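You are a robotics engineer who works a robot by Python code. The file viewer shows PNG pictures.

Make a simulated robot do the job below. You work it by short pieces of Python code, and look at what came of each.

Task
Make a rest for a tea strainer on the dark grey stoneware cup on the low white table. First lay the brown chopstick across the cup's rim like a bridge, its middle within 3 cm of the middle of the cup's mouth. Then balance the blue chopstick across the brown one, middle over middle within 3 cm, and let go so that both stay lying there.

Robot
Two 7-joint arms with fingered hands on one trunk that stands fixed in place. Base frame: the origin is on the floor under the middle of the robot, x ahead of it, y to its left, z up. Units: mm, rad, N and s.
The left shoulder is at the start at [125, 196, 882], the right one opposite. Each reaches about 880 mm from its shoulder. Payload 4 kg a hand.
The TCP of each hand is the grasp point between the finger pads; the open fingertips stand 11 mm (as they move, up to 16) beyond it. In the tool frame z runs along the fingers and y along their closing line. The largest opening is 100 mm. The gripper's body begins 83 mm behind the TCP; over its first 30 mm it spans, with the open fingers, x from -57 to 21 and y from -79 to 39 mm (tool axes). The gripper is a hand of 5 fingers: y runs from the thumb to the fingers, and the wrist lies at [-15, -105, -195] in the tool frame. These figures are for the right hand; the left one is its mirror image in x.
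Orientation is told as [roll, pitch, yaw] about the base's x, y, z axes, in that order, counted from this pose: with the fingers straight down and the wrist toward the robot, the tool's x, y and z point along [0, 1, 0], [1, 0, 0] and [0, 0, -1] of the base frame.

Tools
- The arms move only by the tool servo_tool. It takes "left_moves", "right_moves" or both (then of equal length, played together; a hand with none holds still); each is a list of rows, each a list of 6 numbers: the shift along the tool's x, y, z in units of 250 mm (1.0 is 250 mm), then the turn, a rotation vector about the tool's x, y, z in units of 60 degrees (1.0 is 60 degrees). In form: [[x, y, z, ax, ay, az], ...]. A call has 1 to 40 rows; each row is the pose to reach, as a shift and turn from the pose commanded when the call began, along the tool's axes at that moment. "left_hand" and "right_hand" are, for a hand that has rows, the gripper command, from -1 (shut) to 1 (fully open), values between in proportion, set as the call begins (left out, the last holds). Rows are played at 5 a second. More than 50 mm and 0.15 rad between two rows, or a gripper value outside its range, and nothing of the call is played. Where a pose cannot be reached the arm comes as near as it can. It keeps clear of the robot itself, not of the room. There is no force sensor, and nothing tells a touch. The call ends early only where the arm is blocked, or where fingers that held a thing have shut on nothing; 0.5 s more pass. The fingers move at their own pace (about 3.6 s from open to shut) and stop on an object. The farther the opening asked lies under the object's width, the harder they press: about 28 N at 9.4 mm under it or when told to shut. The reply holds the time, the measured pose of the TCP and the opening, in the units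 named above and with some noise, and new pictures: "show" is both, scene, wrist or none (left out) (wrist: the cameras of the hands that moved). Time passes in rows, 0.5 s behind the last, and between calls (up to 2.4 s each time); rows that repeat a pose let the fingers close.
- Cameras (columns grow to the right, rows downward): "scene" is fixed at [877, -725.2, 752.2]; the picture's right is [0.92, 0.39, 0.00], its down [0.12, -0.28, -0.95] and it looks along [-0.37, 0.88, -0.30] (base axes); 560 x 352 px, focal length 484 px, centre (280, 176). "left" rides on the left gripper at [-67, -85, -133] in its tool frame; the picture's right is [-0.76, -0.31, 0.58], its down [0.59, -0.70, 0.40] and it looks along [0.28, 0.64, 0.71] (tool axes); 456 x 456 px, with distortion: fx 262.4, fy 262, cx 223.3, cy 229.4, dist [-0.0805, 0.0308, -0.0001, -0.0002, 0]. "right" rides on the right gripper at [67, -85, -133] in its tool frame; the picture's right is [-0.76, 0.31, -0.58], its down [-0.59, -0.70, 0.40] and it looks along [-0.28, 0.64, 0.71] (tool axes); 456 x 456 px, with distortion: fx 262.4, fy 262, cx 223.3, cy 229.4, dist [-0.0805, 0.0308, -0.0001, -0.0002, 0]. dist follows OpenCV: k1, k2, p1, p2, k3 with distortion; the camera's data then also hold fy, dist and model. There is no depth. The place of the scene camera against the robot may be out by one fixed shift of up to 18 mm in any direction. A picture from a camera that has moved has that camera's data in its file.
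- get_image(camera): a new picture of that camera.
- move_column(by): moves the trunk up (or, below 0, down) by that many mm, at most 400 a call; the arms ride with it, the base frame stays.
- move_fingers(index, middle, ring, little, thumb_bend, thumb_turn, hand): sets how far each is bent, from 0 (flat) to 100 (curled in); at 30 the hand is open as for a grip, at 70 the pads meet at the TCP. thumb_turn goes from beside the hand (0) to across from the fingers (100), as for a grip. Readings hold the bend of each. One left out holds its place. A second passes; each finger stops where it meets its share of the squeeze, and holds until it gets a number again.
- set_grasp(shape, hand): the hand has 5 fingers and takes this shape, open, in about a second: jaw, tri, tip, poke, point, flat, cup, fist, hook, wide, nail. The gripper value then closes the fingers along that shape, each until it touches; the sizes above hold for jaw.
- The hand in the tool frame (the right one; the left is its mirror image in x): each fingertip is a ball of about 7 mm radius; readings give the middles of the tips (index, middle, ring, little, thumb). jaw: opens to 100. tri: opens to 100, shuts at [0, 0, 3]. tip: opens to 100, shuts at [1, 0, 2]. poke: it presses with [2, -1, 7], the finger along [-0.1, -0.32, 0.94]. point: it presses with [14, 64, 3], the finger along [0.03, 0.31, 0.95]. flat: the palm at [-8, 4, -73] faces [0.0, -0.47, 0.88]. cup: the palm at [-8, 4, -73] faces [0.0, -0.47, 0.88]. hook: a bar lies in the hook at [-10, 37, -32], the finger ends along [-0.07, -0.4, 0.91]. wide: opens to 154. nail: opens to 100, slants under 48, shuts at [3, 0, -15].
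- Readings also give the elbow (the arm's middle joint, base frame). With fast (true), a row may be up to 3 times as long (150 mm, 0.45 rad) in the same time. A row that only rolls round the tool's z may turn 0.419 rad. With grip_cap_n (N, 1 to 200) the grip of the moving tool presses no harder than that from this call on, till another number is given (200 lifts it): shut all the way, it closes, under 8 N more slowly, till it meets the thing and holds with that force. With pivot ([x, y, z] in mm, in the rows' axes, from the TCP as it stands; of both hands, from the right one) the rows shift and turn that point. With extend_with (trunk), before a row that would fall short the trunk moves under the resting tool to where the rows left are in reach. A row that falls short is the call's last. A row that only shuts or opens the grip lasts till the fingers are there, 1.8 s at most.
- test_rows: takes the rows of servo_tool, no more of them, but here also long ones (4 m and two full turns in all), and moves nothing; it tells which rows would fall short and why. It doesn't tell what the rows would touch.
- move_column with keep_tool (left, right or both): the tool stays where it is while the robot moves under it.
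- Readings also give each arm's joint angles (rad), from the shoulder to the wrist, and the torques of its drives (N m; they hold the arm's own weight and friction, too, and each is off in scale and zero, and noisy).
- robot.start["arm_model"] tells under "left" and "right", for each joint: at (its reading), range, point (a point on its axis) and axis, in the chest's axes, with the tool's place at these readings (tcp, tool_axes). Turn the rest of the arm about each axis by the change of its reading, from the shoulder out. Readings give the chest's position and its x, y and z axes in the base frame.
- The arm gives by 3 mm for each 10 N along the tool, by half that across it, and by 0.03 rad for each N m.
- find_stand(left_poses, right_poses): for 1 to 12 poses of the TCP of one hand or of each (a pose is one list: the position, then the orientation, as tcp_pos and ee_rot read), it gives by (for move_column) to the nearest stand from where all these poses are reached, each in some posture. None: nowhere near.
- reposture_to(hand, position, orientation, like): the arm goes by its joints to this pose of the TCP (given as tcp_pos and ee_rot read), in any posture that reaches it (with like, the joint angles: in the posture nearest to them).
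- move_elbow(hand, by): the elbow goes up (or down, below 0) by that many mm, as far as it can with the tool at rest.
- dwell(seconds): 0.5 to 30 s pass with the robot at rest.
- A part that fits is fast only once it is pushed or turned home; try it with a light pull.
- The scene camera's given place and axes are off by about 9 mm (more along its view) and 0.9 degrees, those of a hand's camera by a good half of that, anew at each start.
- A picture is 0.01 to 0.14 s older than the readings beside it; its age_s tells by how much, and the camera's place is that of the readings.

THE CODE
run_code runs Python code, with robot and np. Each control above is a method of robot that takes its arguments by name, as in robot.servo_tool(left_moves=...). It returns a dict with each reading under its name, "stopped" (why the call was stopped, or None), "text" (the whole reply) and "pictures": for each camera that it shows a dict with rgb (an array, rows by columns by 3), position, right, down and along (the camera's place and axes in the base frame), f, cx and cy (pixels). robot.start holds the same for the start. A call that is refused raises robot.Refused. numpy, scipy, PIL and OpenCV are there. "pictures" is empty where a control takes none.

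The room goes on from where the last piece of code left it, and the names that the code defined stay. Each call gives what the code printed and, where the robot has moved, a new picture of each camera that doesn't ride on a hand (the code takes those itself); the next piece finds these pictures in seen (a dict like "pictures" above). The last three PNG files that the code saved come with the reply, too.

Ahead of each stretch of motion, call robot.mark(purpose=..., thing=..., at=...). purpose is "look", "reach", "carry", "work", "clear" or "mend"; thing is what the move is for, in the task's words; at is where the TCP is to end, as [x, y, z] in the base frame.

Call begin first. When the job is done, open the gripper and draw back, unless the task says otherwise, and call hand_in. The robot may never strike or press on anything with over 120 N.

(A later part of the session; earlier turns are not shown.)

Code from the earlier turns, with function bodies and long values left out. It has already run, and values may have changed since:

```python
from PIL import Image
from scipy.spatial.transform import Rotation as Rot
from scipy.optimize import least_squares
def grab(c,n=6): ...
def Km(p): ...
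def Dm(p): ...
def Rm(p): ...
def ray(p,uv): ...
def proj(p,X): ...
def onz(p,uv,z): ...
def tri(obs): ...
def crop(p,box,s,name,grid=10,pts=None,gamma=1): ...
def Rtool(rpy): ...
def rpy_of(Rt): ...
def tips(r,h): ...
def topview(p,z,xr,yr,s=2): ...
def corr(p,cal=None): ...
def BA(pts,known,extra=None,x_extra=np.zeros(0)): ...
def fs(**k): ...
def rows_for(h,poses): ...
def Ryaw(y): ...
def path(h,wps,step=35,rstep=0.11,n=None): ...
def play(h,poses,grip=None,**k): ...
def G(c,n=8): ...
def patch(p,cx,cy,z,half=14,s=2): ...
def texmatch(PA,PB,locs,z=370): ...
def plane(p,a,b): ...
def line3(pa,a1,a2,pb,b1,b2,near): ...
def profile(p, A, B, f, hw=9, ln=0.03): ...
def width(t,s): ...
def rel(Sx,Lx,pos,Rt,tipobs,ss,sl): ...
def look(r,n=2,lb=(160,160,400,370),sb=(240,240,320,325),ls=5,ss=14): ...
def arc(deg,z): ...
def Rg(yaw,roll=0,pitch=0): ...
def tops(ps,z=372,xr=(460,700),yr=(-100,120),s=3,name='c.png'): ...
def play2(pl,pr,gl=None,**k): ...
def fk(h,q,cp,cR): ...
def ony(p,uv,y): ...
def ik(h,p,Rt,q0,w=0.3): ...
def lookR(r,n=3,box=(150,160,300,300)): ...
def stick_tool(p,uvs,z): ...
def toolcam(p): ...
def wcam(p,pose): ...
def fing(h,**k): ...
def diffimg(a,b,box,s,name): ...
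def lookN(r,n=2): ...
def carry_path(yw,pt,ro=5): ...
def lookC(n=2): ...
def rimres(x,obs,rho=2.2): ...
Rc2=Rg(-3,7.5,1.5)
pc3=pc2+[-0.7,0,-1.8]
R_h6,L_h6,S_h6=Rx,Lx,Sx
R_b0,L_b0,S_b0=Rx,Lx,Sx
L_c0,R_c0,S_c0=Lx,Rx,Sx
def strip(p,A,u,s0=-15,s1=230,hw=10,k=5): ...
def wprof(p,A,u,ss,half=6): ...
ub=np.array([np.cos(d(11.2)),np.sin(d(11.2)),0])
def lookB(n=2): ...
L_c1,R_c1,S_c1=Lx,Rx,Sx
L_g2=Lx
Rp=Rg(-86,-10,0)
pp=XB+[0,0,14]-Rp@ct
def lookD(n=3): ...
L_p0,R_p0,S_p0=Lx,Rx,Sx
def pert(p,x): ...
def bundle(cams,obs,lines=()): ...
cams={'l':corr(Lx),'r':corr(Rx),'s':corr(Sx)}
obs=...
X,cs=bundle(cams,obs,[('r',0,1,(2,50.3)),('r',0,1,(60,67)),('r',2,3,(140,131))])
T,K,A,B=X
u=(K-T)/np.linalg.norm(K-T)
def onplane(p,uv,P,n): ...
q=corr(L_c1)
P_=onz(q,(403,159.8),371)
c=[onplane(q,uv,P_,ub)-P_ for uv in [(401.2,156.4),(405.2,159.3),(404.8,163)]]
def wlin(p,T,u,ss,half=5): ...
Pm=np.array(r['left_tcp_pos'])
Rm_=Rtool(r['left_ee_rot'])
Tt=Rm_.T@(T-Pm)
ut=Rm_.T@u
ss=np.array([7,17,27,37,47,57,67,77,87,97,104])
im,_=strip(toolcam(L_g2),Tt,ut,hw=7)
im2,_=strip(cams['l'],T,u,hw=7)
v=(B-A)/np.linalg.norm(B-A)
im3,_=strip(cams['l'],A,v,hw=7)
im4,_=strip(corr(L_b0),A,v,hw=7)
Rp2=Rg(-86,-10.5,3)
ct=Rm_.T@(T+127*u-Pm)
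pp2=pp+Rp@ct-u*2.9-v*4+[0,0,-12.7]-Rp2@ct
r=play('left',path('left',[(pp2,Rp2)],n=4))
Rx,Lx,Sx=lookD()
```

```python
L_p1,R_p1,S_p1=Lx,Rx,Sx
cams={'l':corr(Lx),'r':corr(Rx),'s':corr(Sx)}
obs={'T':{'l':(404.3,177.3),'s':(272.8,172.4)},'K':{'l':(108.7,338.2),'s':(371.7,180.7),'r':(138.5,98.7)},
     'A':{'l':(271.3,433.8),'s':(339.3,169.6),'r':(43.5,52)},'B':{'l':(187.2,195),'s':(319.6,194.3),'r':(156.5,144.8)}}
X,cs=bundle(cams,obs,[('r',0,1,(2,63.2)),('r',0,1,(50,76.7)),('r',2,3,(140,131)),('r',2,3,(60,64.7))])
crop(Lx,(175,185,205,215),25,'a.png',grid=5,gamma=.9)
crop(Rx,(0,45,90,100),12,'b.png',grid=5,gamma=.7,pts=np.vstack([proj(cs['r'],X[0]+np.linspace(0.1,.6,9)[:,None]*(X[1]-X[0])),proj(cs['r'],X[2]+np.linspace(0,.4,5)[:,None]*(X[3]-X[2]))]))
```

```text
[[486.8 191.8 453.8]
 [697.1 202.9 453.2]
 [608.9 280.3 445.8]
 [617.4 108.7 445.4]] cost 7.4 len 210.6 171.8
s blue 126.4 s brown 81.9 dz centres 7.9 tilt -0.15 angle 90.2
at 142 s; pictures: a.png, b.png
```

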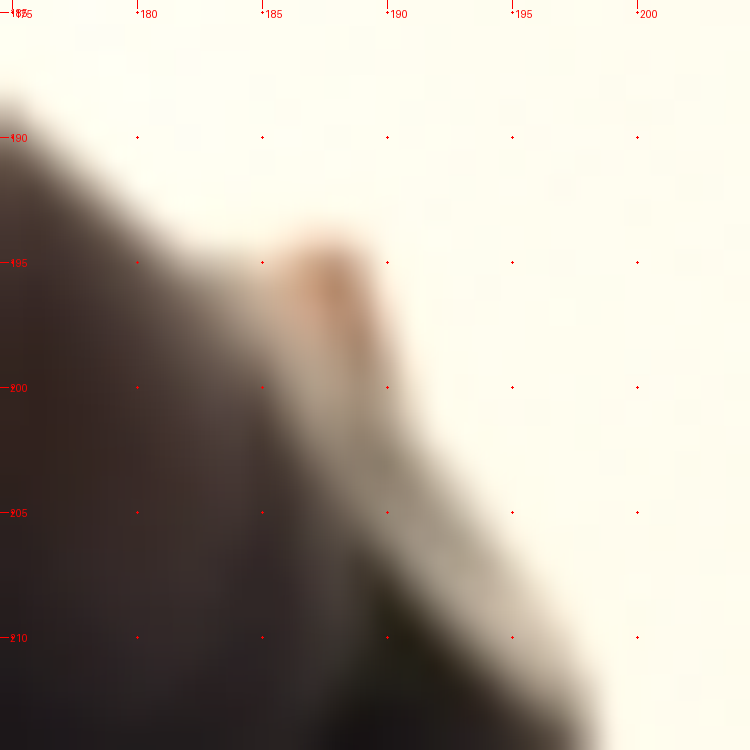

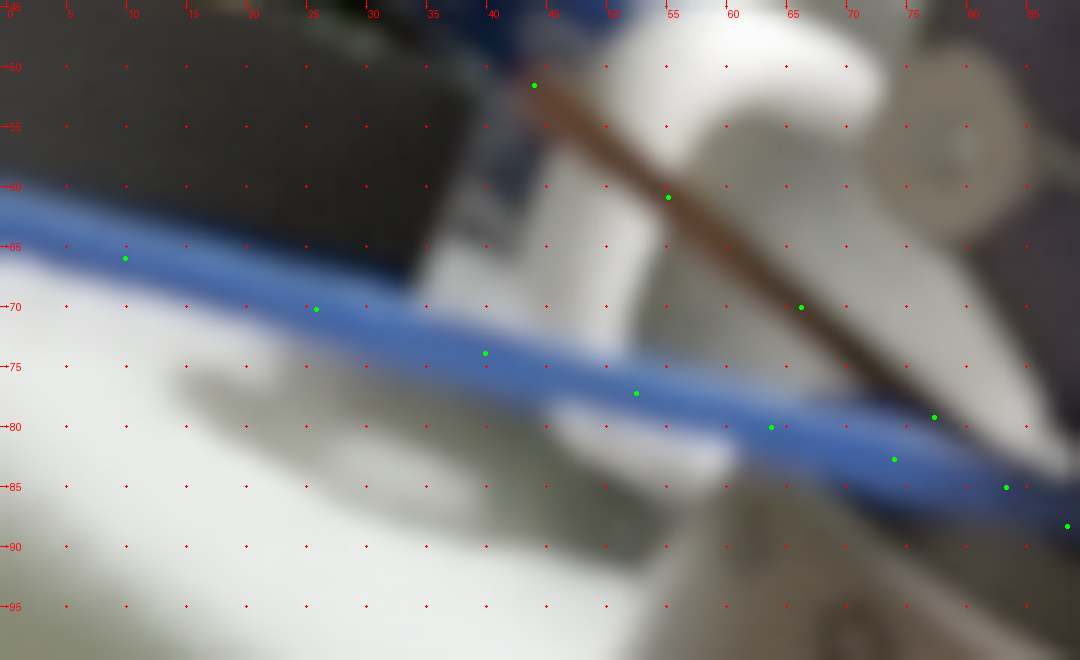

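```python
pp3=pp2+[-0.5,0,-2.8]
robot.mark(purpose="carry",thing="blue chopstick",at=[float(x) for x in pp3])
r=play('left',[(pp2+[-0.3,0,-1.6],Rp2),(pp3,Rp2)])
Rx,Lx,Sx=lookD()
diffimg(L_p1,Lx,(90,140,430,440),3,'c.png')
```

```text
t 142.4 stopped None pos [604.0, 198.4, 445.2] rot [-0.188, 0.047, -1.504] gap 0.0 
 tips [[-5.6, 6.2, -16.1], [7.8, -16.2, -45.5], [22.3, -18.9, -53.3], [31.7, -16.8, -61.5], [-2.4, -8.6, -16.0]] bend [78.0, 100.0, 100.0, 100.0, 48.0, 100.0] 
 q [1.405, 0.853, -1.038, 1.506, 1.754, -1.353, -0.969] tau [10.76, 5.56, 4.32, 2.0, 0.96, 0.18, -0.03] elbow [361.8, 437.8, 655.1] chest [141.8, -0.1, 804.4]
at 143 s; pictures: scene, a.png, b.png, c.png
```

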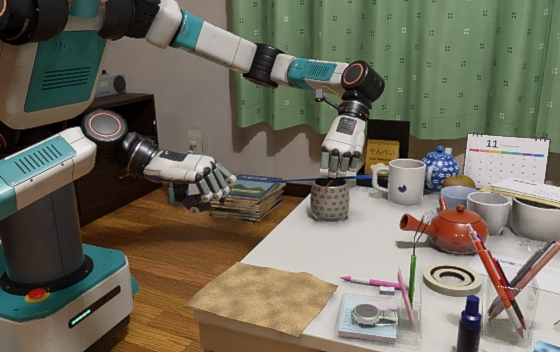

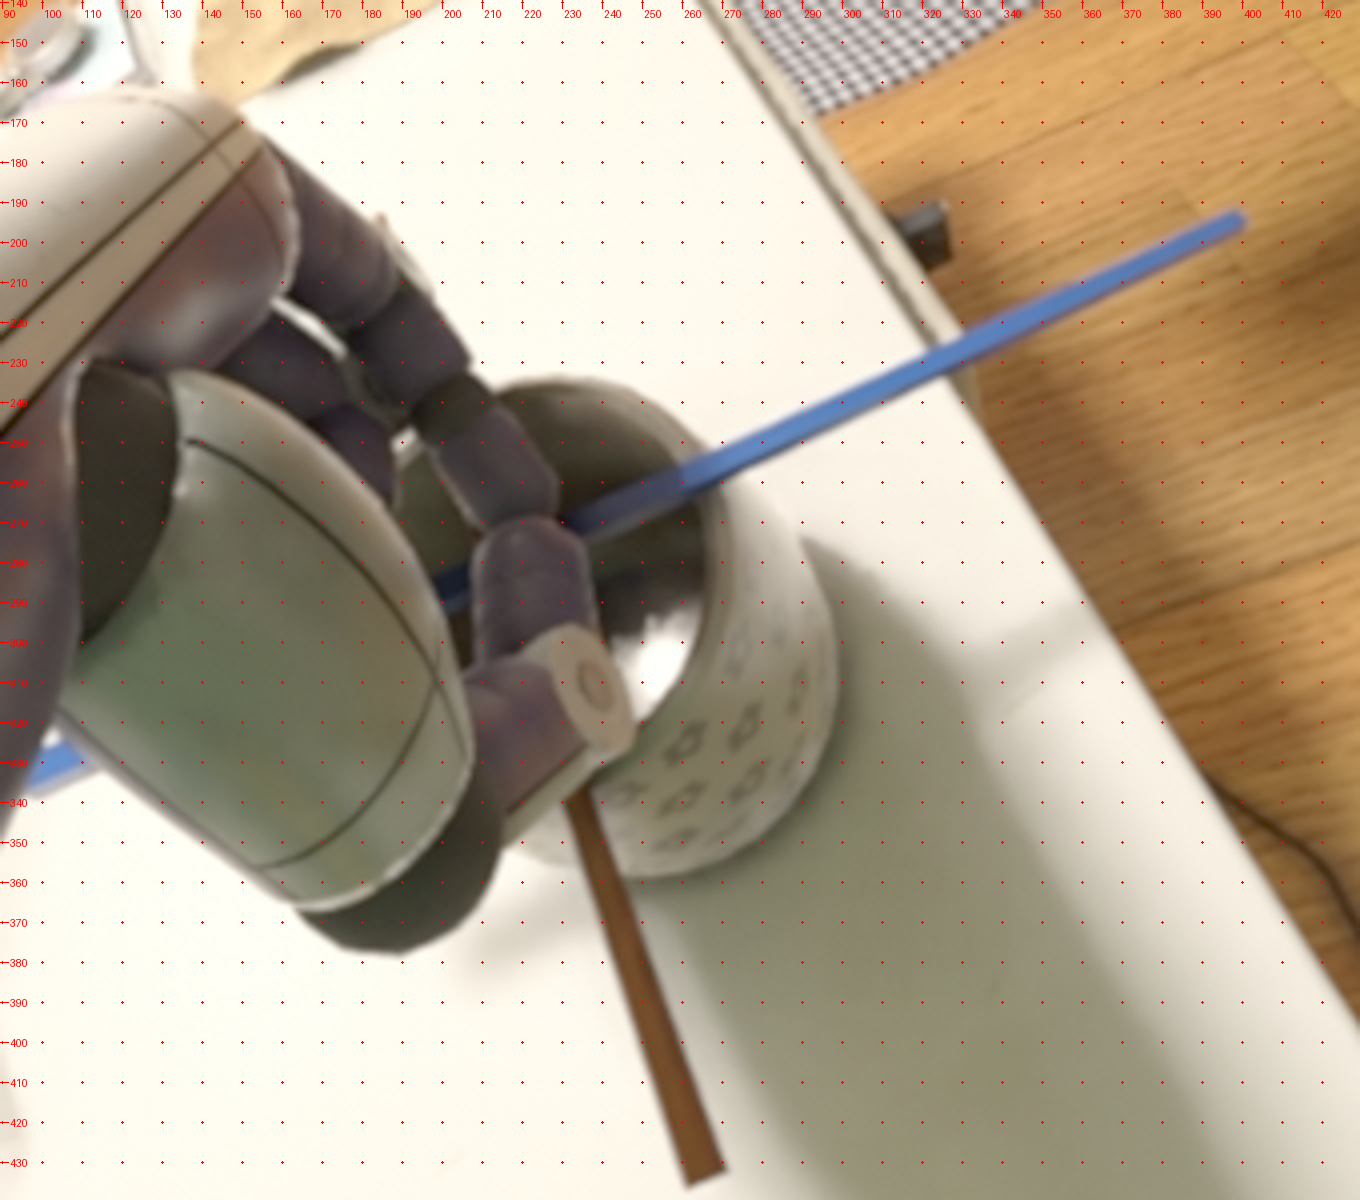

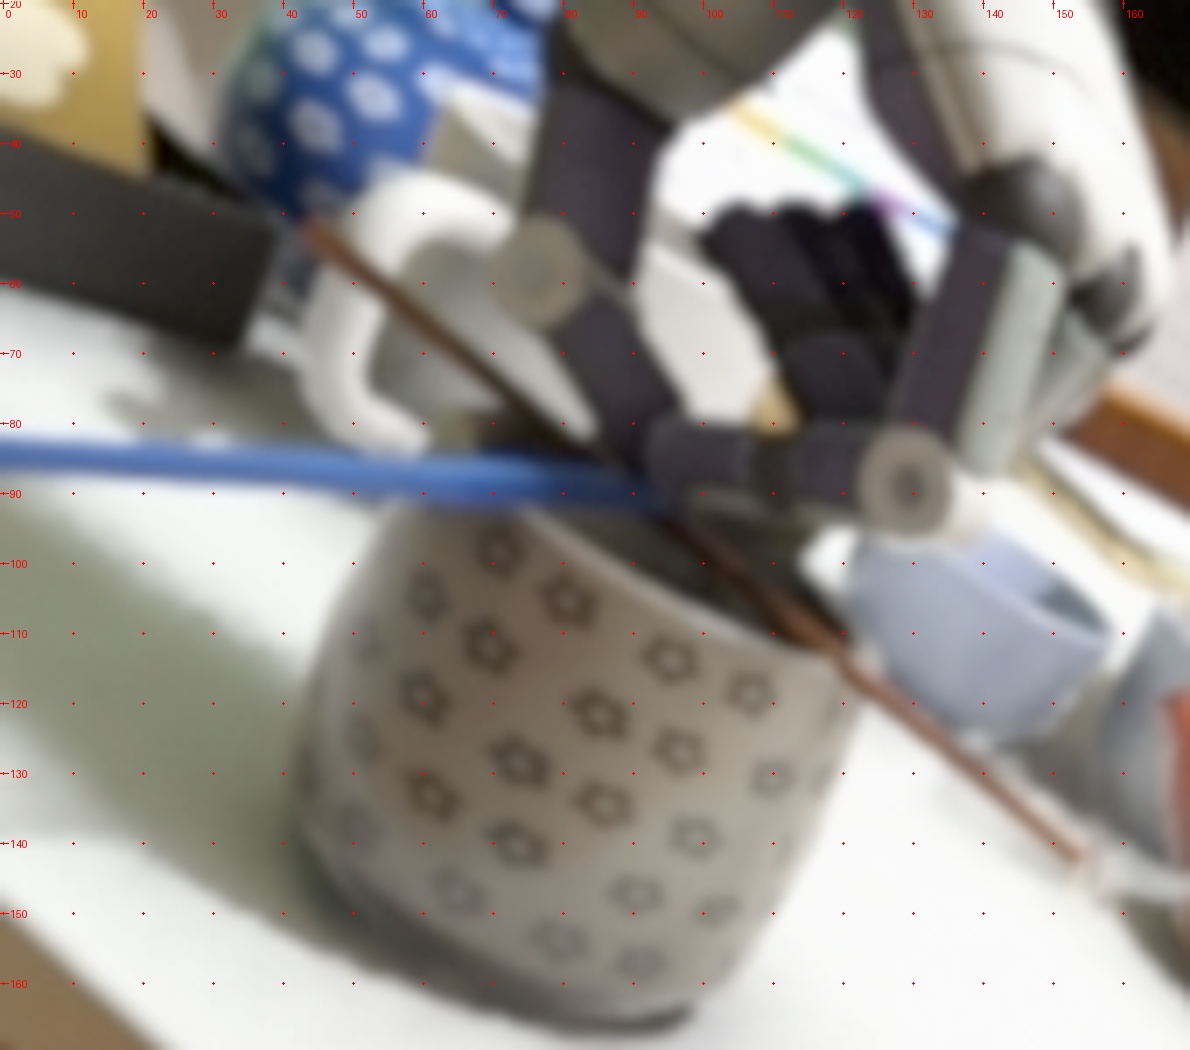

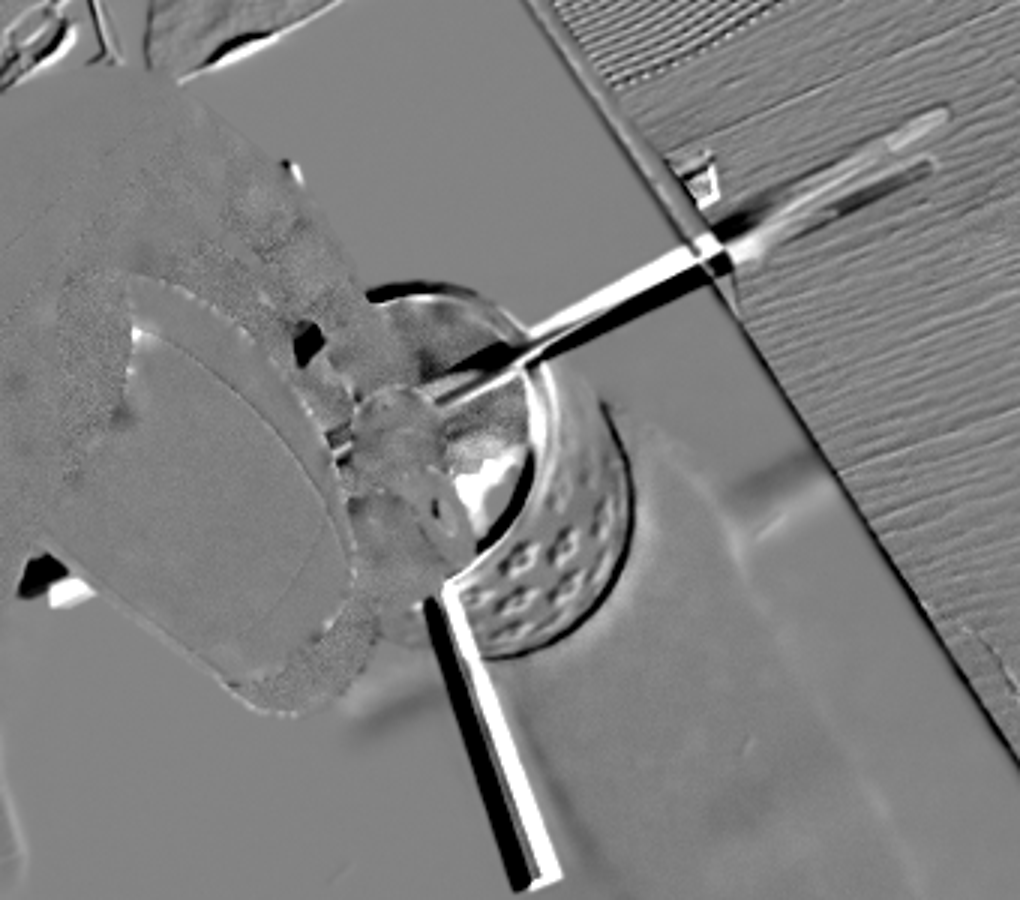

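```python
L_p2,R_p2,S_p2=Lx,Rx,Sx
crop(Sx,(265,155,385,205),10,'c.png',grid=5,gamma=.7)
diffimg(R_p1,Rx,(0,20,170,170),6,'b.png')
crop(Rx,(40,60,130,120),12,'a.png',grid=5,gamma=.5)
```

```text
at 143 s; pictures: c.png, b.png, a.png
```

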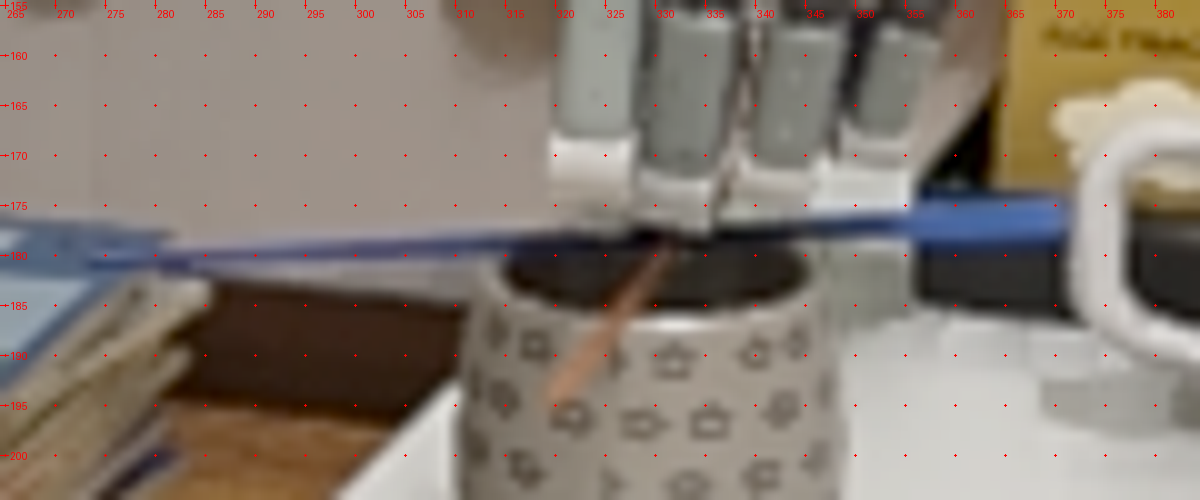

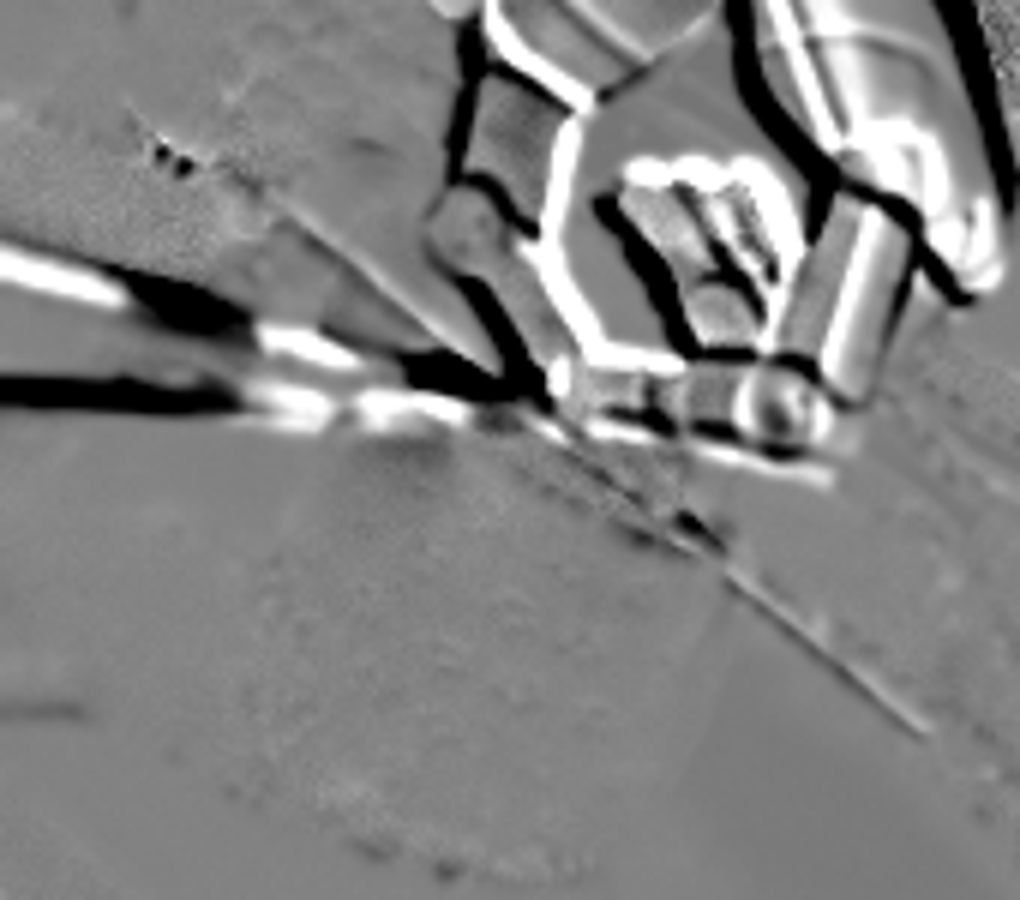

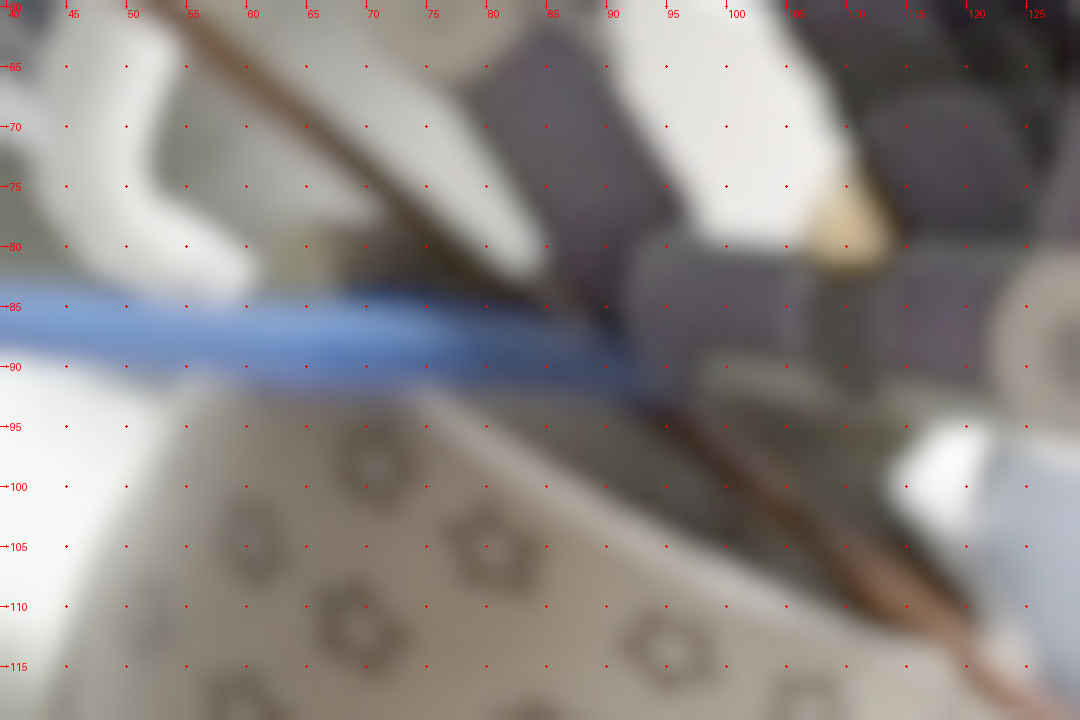

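```python
robot.mark(purpose="clear",thing="blue chopstick",at=[float(x) for x in pp3])
r=play('left',[(pp3,Rp2)],grip=-0.72)
Rx,Lx,Sx=lookD(n=1)
```

```text
t 144.3 stopped None pos [604.0, 198.5, 444.9] rot [-0.188, 0.047, -1.504] gap 14.6 
 tips [[-3.7, 15.5, -14.8], [8.1, -12.0, -33.8], [22.4, -16.9, -41.6], [32.6, -15.0, -49.8], [-3.2, -15.0, -14.9]] bend [74.0, 92.0, 94.0, 96.0, 48.0, 100.0] 
 q [1.405, 0.853, -1.038, 1.506, 1.754, -1.353, -0.969] tau [11.47, 5.94, 4.73, 2.32, 1.16, 0.17, -0.01] elbow [361.8, 437.8, 655.1] chest [141.9, -0.1, 804.3]
at 144 s; pictures: scene, a.png, b.png, c.png
```

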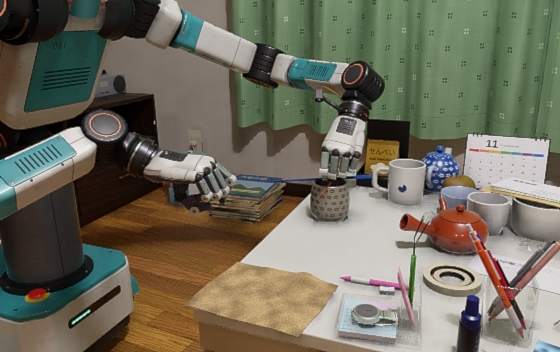

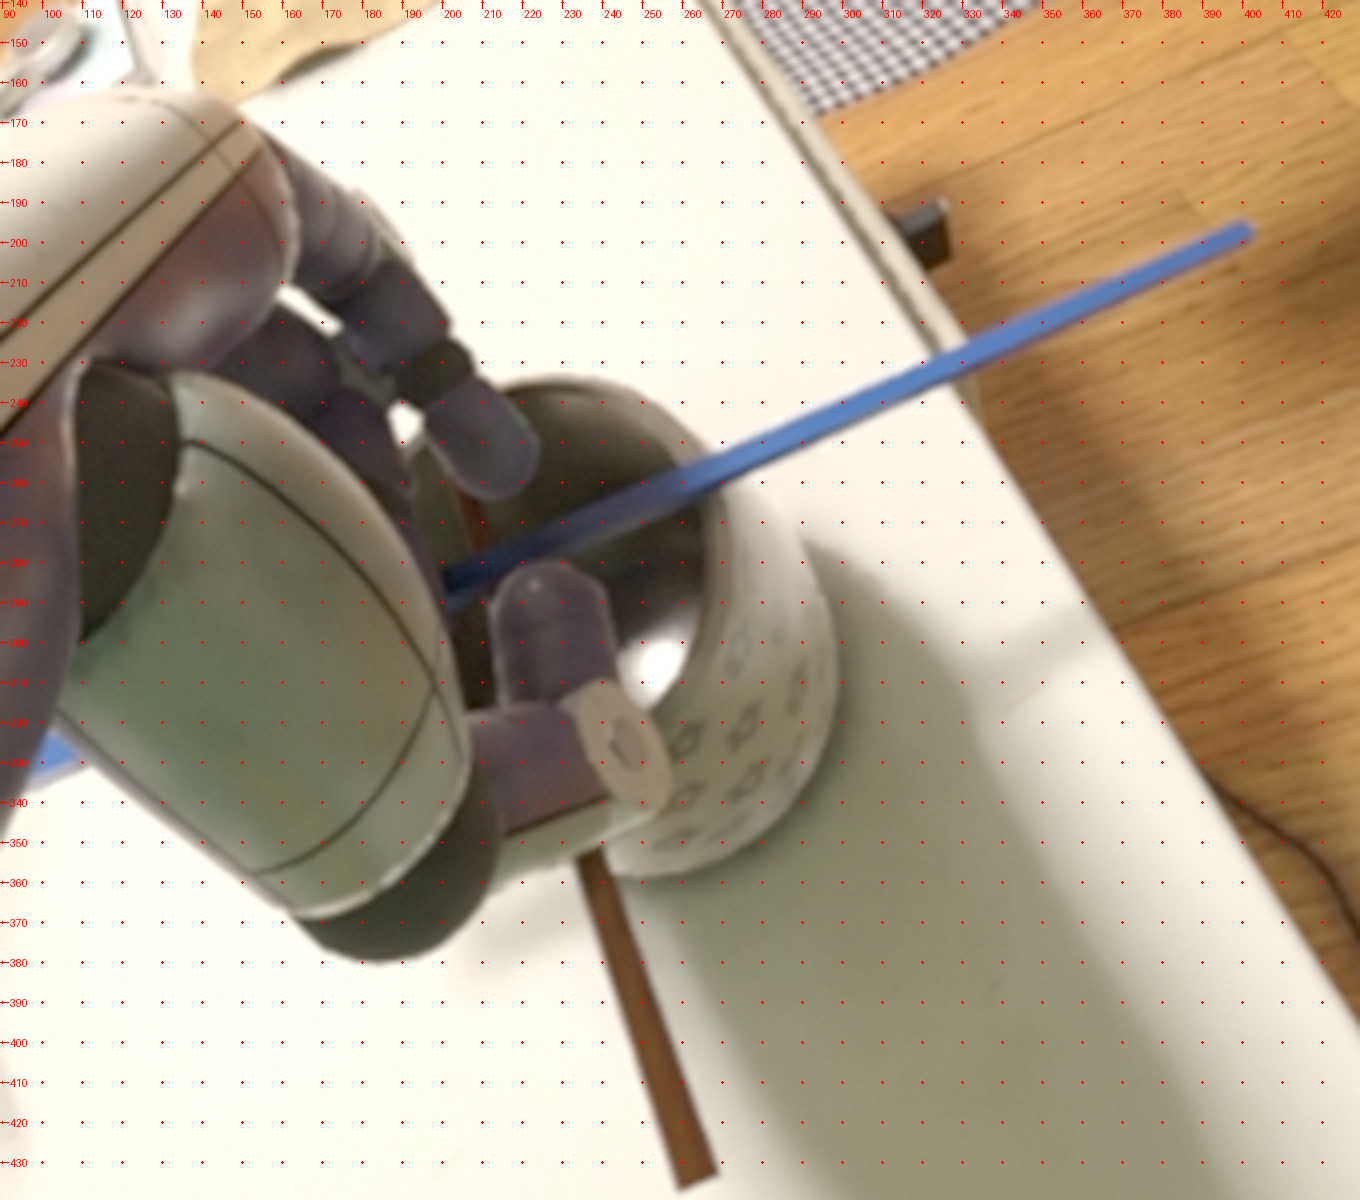

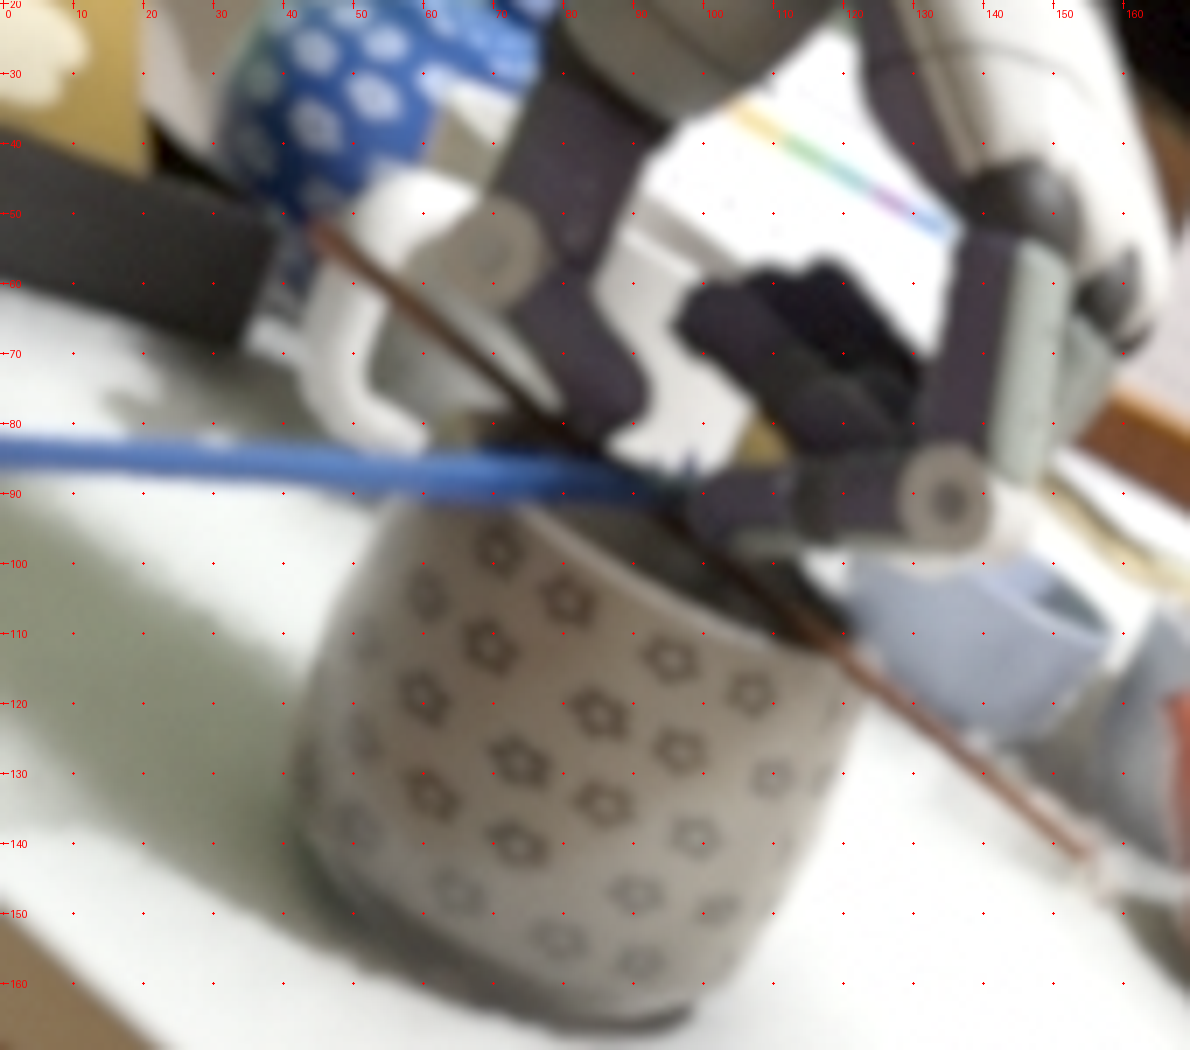

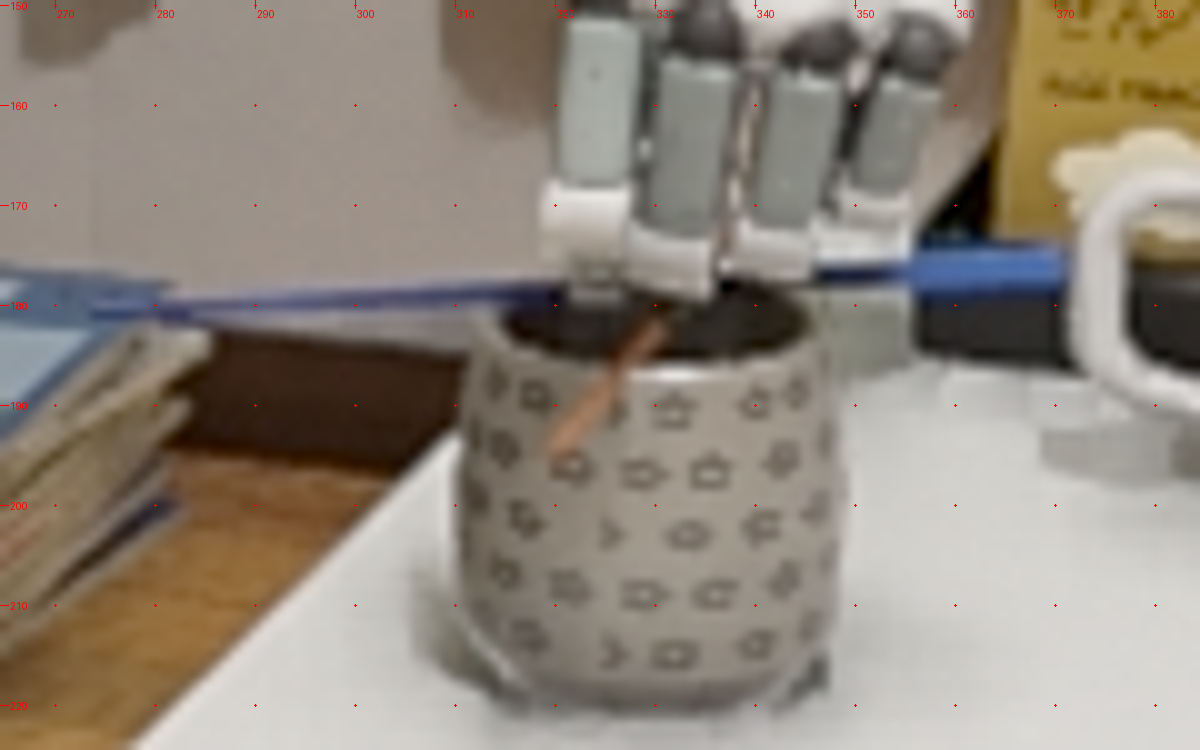

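```python
L_r0a=Lx
Rx=G('right',4);Lx=G('left',4);Sx=G('scene',4); L_r0,R_r0,S_r0=Lx,Rx,Sx
diffimg(L_r0a,Lx,(90,140,430,440),3,'c.png')
T,K,A,B=X; v=(B-A)/np.linalg.norm(B-A)
def wid(p,A,v,ss,ch=2,half=4,hw=7):
    im,el=strip(p,A,v,hw=hw); t=np.arange(-hw,hw,.2); out=[]
    for s_ in ss:
        i=int((s_+15)*5); pr=im[:,i-half*5:i+half*5,ch].mean(1)
        bg=np.interp(t,[t[3],t[-4]],[pr[:7].mean(),pr[-7:].mean()]); g=np.gradient(pr)
        a,b=g.argmin(),g.argmax()
        wa=np.clip(-g[max(a-4,0):a+5],0,None); wb=np.clip(g[max(b-4,0):b+5],0,None)
        out.append((t[max(b-4,0):b+5]@wb/wb.sum()-t[max(a-4,0):a+5]@wa/wa.sum()))
    return round(el),np.round(out,2),im
ims=[]
for nm,p,ss in [('g2',L_g2,[150,158,165]),('p0',L_p0,[6,15,25,150,158,165]),('p1',L_p1,[6,15,25]),('b0',L_b0,[6,15,25,140,150]),('c0',L_c0,[165]),('Rb0',R_b0,[150,158])]:
    el,w,im=wid(corr(p),A,v,ss); print(nm,el,w); ims.append(im[:,:1000])
Image.fromarray(np.clip(np.vstack(ims),0,255).astype(np.uint8)).resize((1200,1100)).save('a.png')
crop(L_g2,(405,315,456,385),16,'b.png',grid=10,gamma=1)
```

```text
g2 85 [3.39 3.41 3.31]
p0 73 [5.22 5.14 4.93 1.64 2.11 2.82]
p1 73 [5.25 5.04 4.97]
b0 46 [4.78 4.79 4.01 2.78 2.67]
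code125:12: RuntimeWarning: invalid value encountered in scalar divide
  out.append((t[max(b-4,0):b+5]@wb/wb.sum()-t[max(a-4,0):a+5]@wa/wa.sum()))
c0 67 [nan]
Rb0 19 [3.22 2.81]
at 144 s; pictures: c.png, a.png, b.png
```

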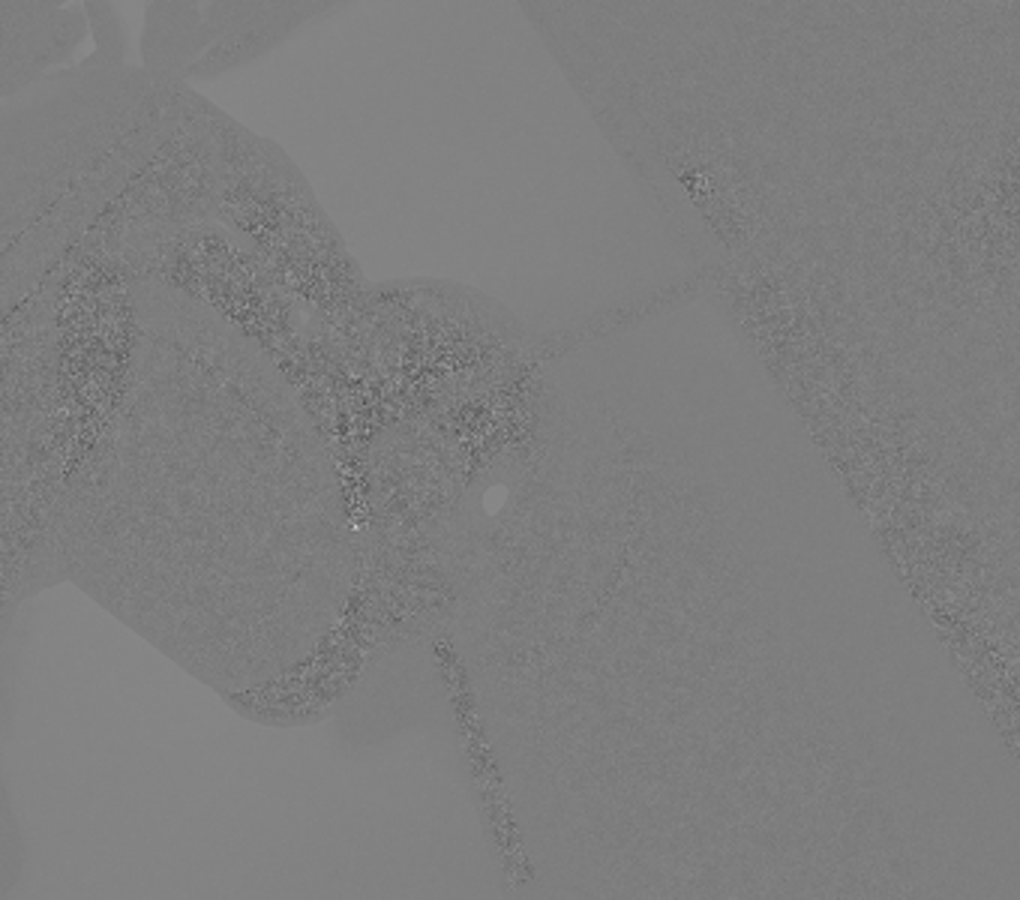

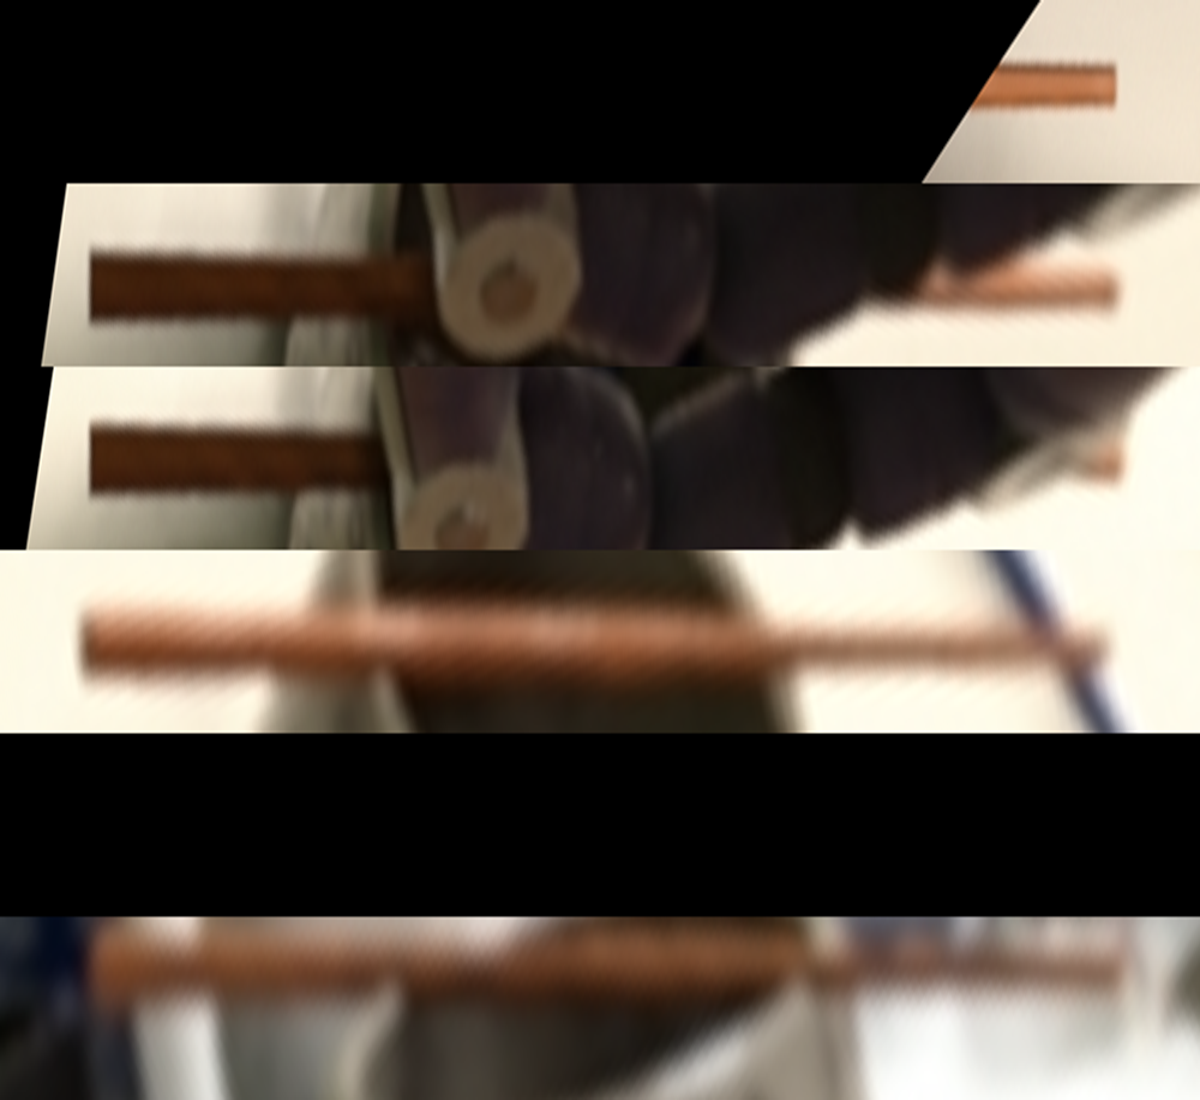

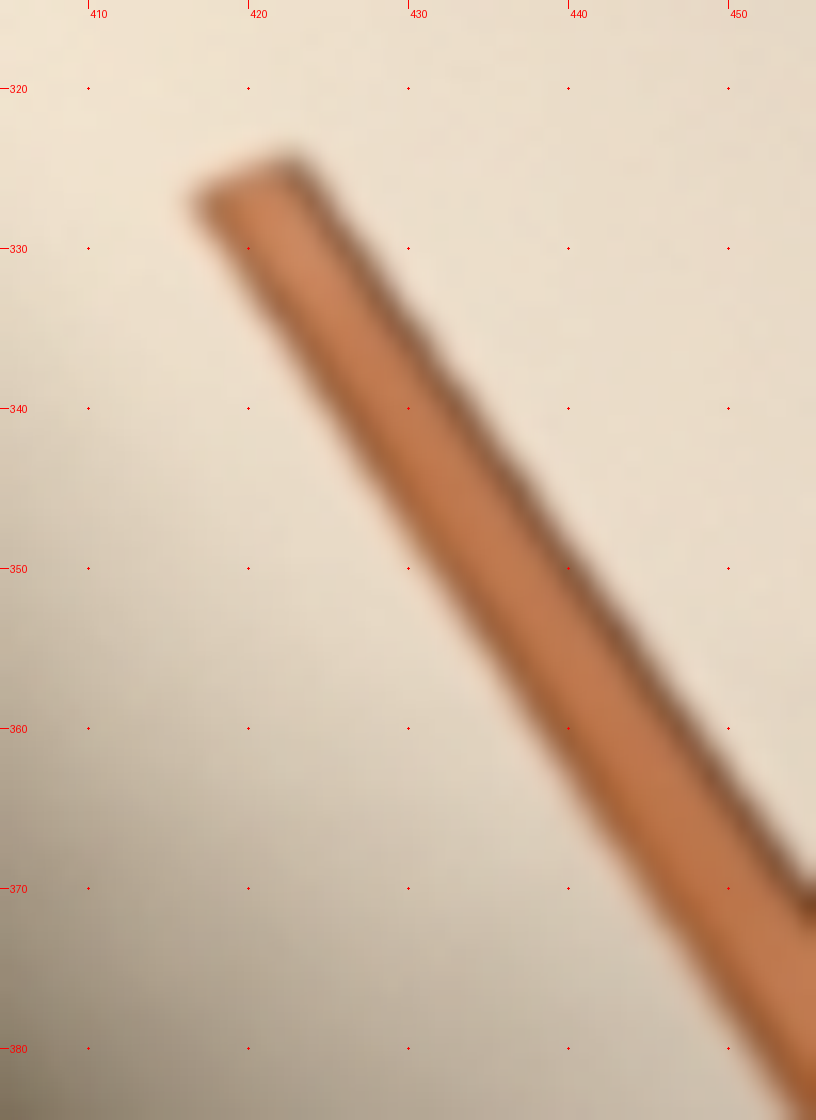

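```python
cams={'l':corr(Lx),'r':corr(Rx),'s':corr(Sx)}
Pm=np.array(r['left_tcp_pos']); Rm_=Rtool(r['left_ee_rot'])
Xk,e=tri([(cams['l'],(185,195)),(cams['r'],(135,91))]); print('left PIP cap',Rm_.T@(Xk-Pm),e)
Xk,e=tri([(cams['s'],(323,172)),(cams['r'],(139,92))]); print('left PIP mid',Rm_.T@(Xk-Pm),e)
Xk,e=tri([(corr(L_h6),(196,134.5)),(corr(R_h6),(264,193))]); print('right PIP cap',Rc2.T@(Xk-pc3),e)
Xk,e=tri([(corr(L_h6),(198,130)),(corr(S_h6),(352,169.5))]); print('right PIP',Rc2.T@(Xk-pc3),e)
Tp,e=tri([(cams['l'],(401.3,197.3)),(cs['s'],(273.5,180.5))]); print(Tp,e)
for R__ in [(0,0,0),(0,0,-8),(-5,0,-8)]:
    Rk=Rg(*R__); kn=np.array([8,46,-36.]); P_=Tp-np.array([9+12,0.6,0])-Rk@kn
    ps=path('right',[(np.array([435,90,425.]),Rg(5,2,-14)),(P_,Rk)],step=30)
    print(P_,len(ps),robot.test_rows(right_moves=rows_for('right',ps+[(P_+[30,0,0],Rk)]))['text'])
```

```text
left PIP cap [ -9.39598219  45.72274924 -38.35964341] [array([-1.2, -0.7]), array([-0.8,  0.2])]
left PIP mid [ -3.77787956  48.59548044 -38.51608925] [array([ 0.1, -1.3]), array([-0.5,  2.4])]
right PIP cap [ 12.95755989  48.10163036 -35.87973121] [array([-0.9, -0.1]), array([-0.5,  1.7])]
right PIP [  5.95921974  44.36252359 -35.64454111] [array([1.8, 0. ]), array([ 0.9, -0.7])]
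[487.14629156 194.43164995 433.88351915] [array([ 0.8, -0.9]), array([0.3, 0.2])]
[420.14629156 185.83164995 397.88351915] 11 every row is in reach
right fingertips at the last pose, as now bent (base frame): [[465.0, 189.0, 412.0], [438.0, 177.0, 430.0], [434.0, 163.0, 439.0], [434.0, 153.0, 447.0], [435.0, 189.0, 413.0]]
[425.60419203 185.83164995 391.83190603] 11 every row is in reach
right fingertips at the last pose, as now bent (base frame): [[469.0, 189.0, 408.0], [439.0, 177.0, 422.0], [434.0, 163.0, 431.0], [433.0, 153.0, 439.0], [439.0, 189.0, 405.0]]
[425.06122102 189.39556916 391.83190603] 11 every row is in reach
right fingertips at the last pose, as now bent (base frame): [[468.0, 191.0, 408.0], [438.0, 182.0, 422.0], [432.0, 168.0, 431.0], [430.0, 159.0, 439.0], [438.0, 194.0, 405.0]]
at 144 s; pictures: scene
```

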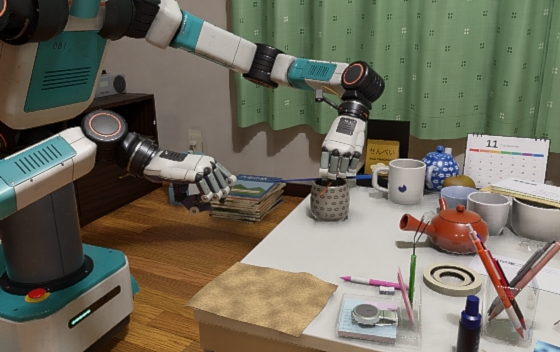

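```python
Rk=Rg(0,0,-3); kn=np.array([5.5,46,-37.]); Pk=Tp-np.array([8.5+12,0.8,0])-Rk@kn
pr=path('right',[(np.array([428,70,422.]),Rg(7,2,-14)),(Pk+[-14,-18,2],Rg(0,0,-5)),(Pk,Rk)],step=28)
pl=path('left',[(pp3+[0,0,22],Rp2)],n=len(pr))
t=robot.test_rows(right_moves=rows_for('right',pr),left_moves=rows_for('left',pl))['text']; print(len(pr),t)
def lookE(n=2):
    Rx=G('right',1);Lx=G('left',n);Sx=G('scene',n)
    crop(Lx,(160,130,456,456),4,'a.png',grid=10,gamma=.6)
    crop(Rx,(150,60,400,310),4,'b.png',grid=10,gamma=.7)
    crop(Sx,(245,150,385,225),9,'c.png',grid=10,gamma=.7)
    return Rx,Lx,Sx
if t.startswith('every'):
    robot.mark(purpose="mend",thing="blue chopstick",at=[float(x) for x in Pk])
    r=play2(pl,pr)
    Rx,Lx,Sx=lookE()
```

```text
12 every row is in reach
left fingertips at the last pose, as now bent (base frame): [[603.0, 183.0, 481.0], [617.0, 210.0, 499.0], [633.0, 216.0, 504.0], [644.0, 215.0, 509.0], [602.0, 213.0, 482.0]]
right fingertips at the last pose, as now bent (base frame): [[437.0, 191.0, 410.0], [409.0, 179.0, 426.0], [405.0, 165.0, 435.0], [404.0, 155.0, 443.0], [407.0, 191.0, 409.0]]
t: 147.2
left_tcp_pos: [602.2, 198.1, 465.6]
left_ee_rot: [-0.188, 0.047, -1.504]
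left_finger_gap: 14.6
left_shape: nail
left_bend: [74.0, 91.0, 94.0, 96.0, 48.0, 100.0]
left_fingertips: [[-3.7, 15.5, -14.8], [8.5, -11.9, -31.8], [23.7, -17.4, -40.8], [33.9, -15.8, -49.2], [-3.2, -15.0, -14.9]]
left_joint angles: [1.431, 0.869, -1.021, 1.541, 1.766, -1.382, -0.93]
left_joint torques: [11.77, 6.43, 4.99, 2.05, 1.21, 0.1, -0.01]
left_elbow: [363.3, 439.1, 664.7]
right_tcp_pos: [423.2, 187.6, 395.6]
right_ee_rot: [-0.003, -0.052, -0.005]
right_finger_gap: 13.9
right_shape: nail
right_bend: [74.0, 91.0, 94.0, 96.0, 48.0, 100.0]
right_fingertips: [[3.0, 15.0, -14.5], [-9.7, -12.4, -31.8], [-23.2, -16.0, -42.1], [-32.9, -16.2, -49.1], [3.0, -15.4, -15.9]]
right_joint angles: [0.791, -0.129, -1.337, 1.838, 2.704, 1.841, -1.946]
right_joint torques: [6.87, -8.93, 3.06, 6.61, -0.82, -0.2, -0.1]
right_elbow: [263.7, -120.0, 475.3]
left joints allow a turn about the tool's z of: [2.269, -3.491]
right joints allow a turn about the tool's z of: [0.524, -0.524]
trunk travel left (down, up): [-1.0, 746.0]
chest position: [143.2, 0.1, 802.5]
chest axes: [[0.8808, 0.0, -0.4735], [-0.0001, 1.0, -0.0002], [0.4735, 0.0002, 0.8808]]
at 147 s; pictures: scene, a.png, b.png, c.png
```

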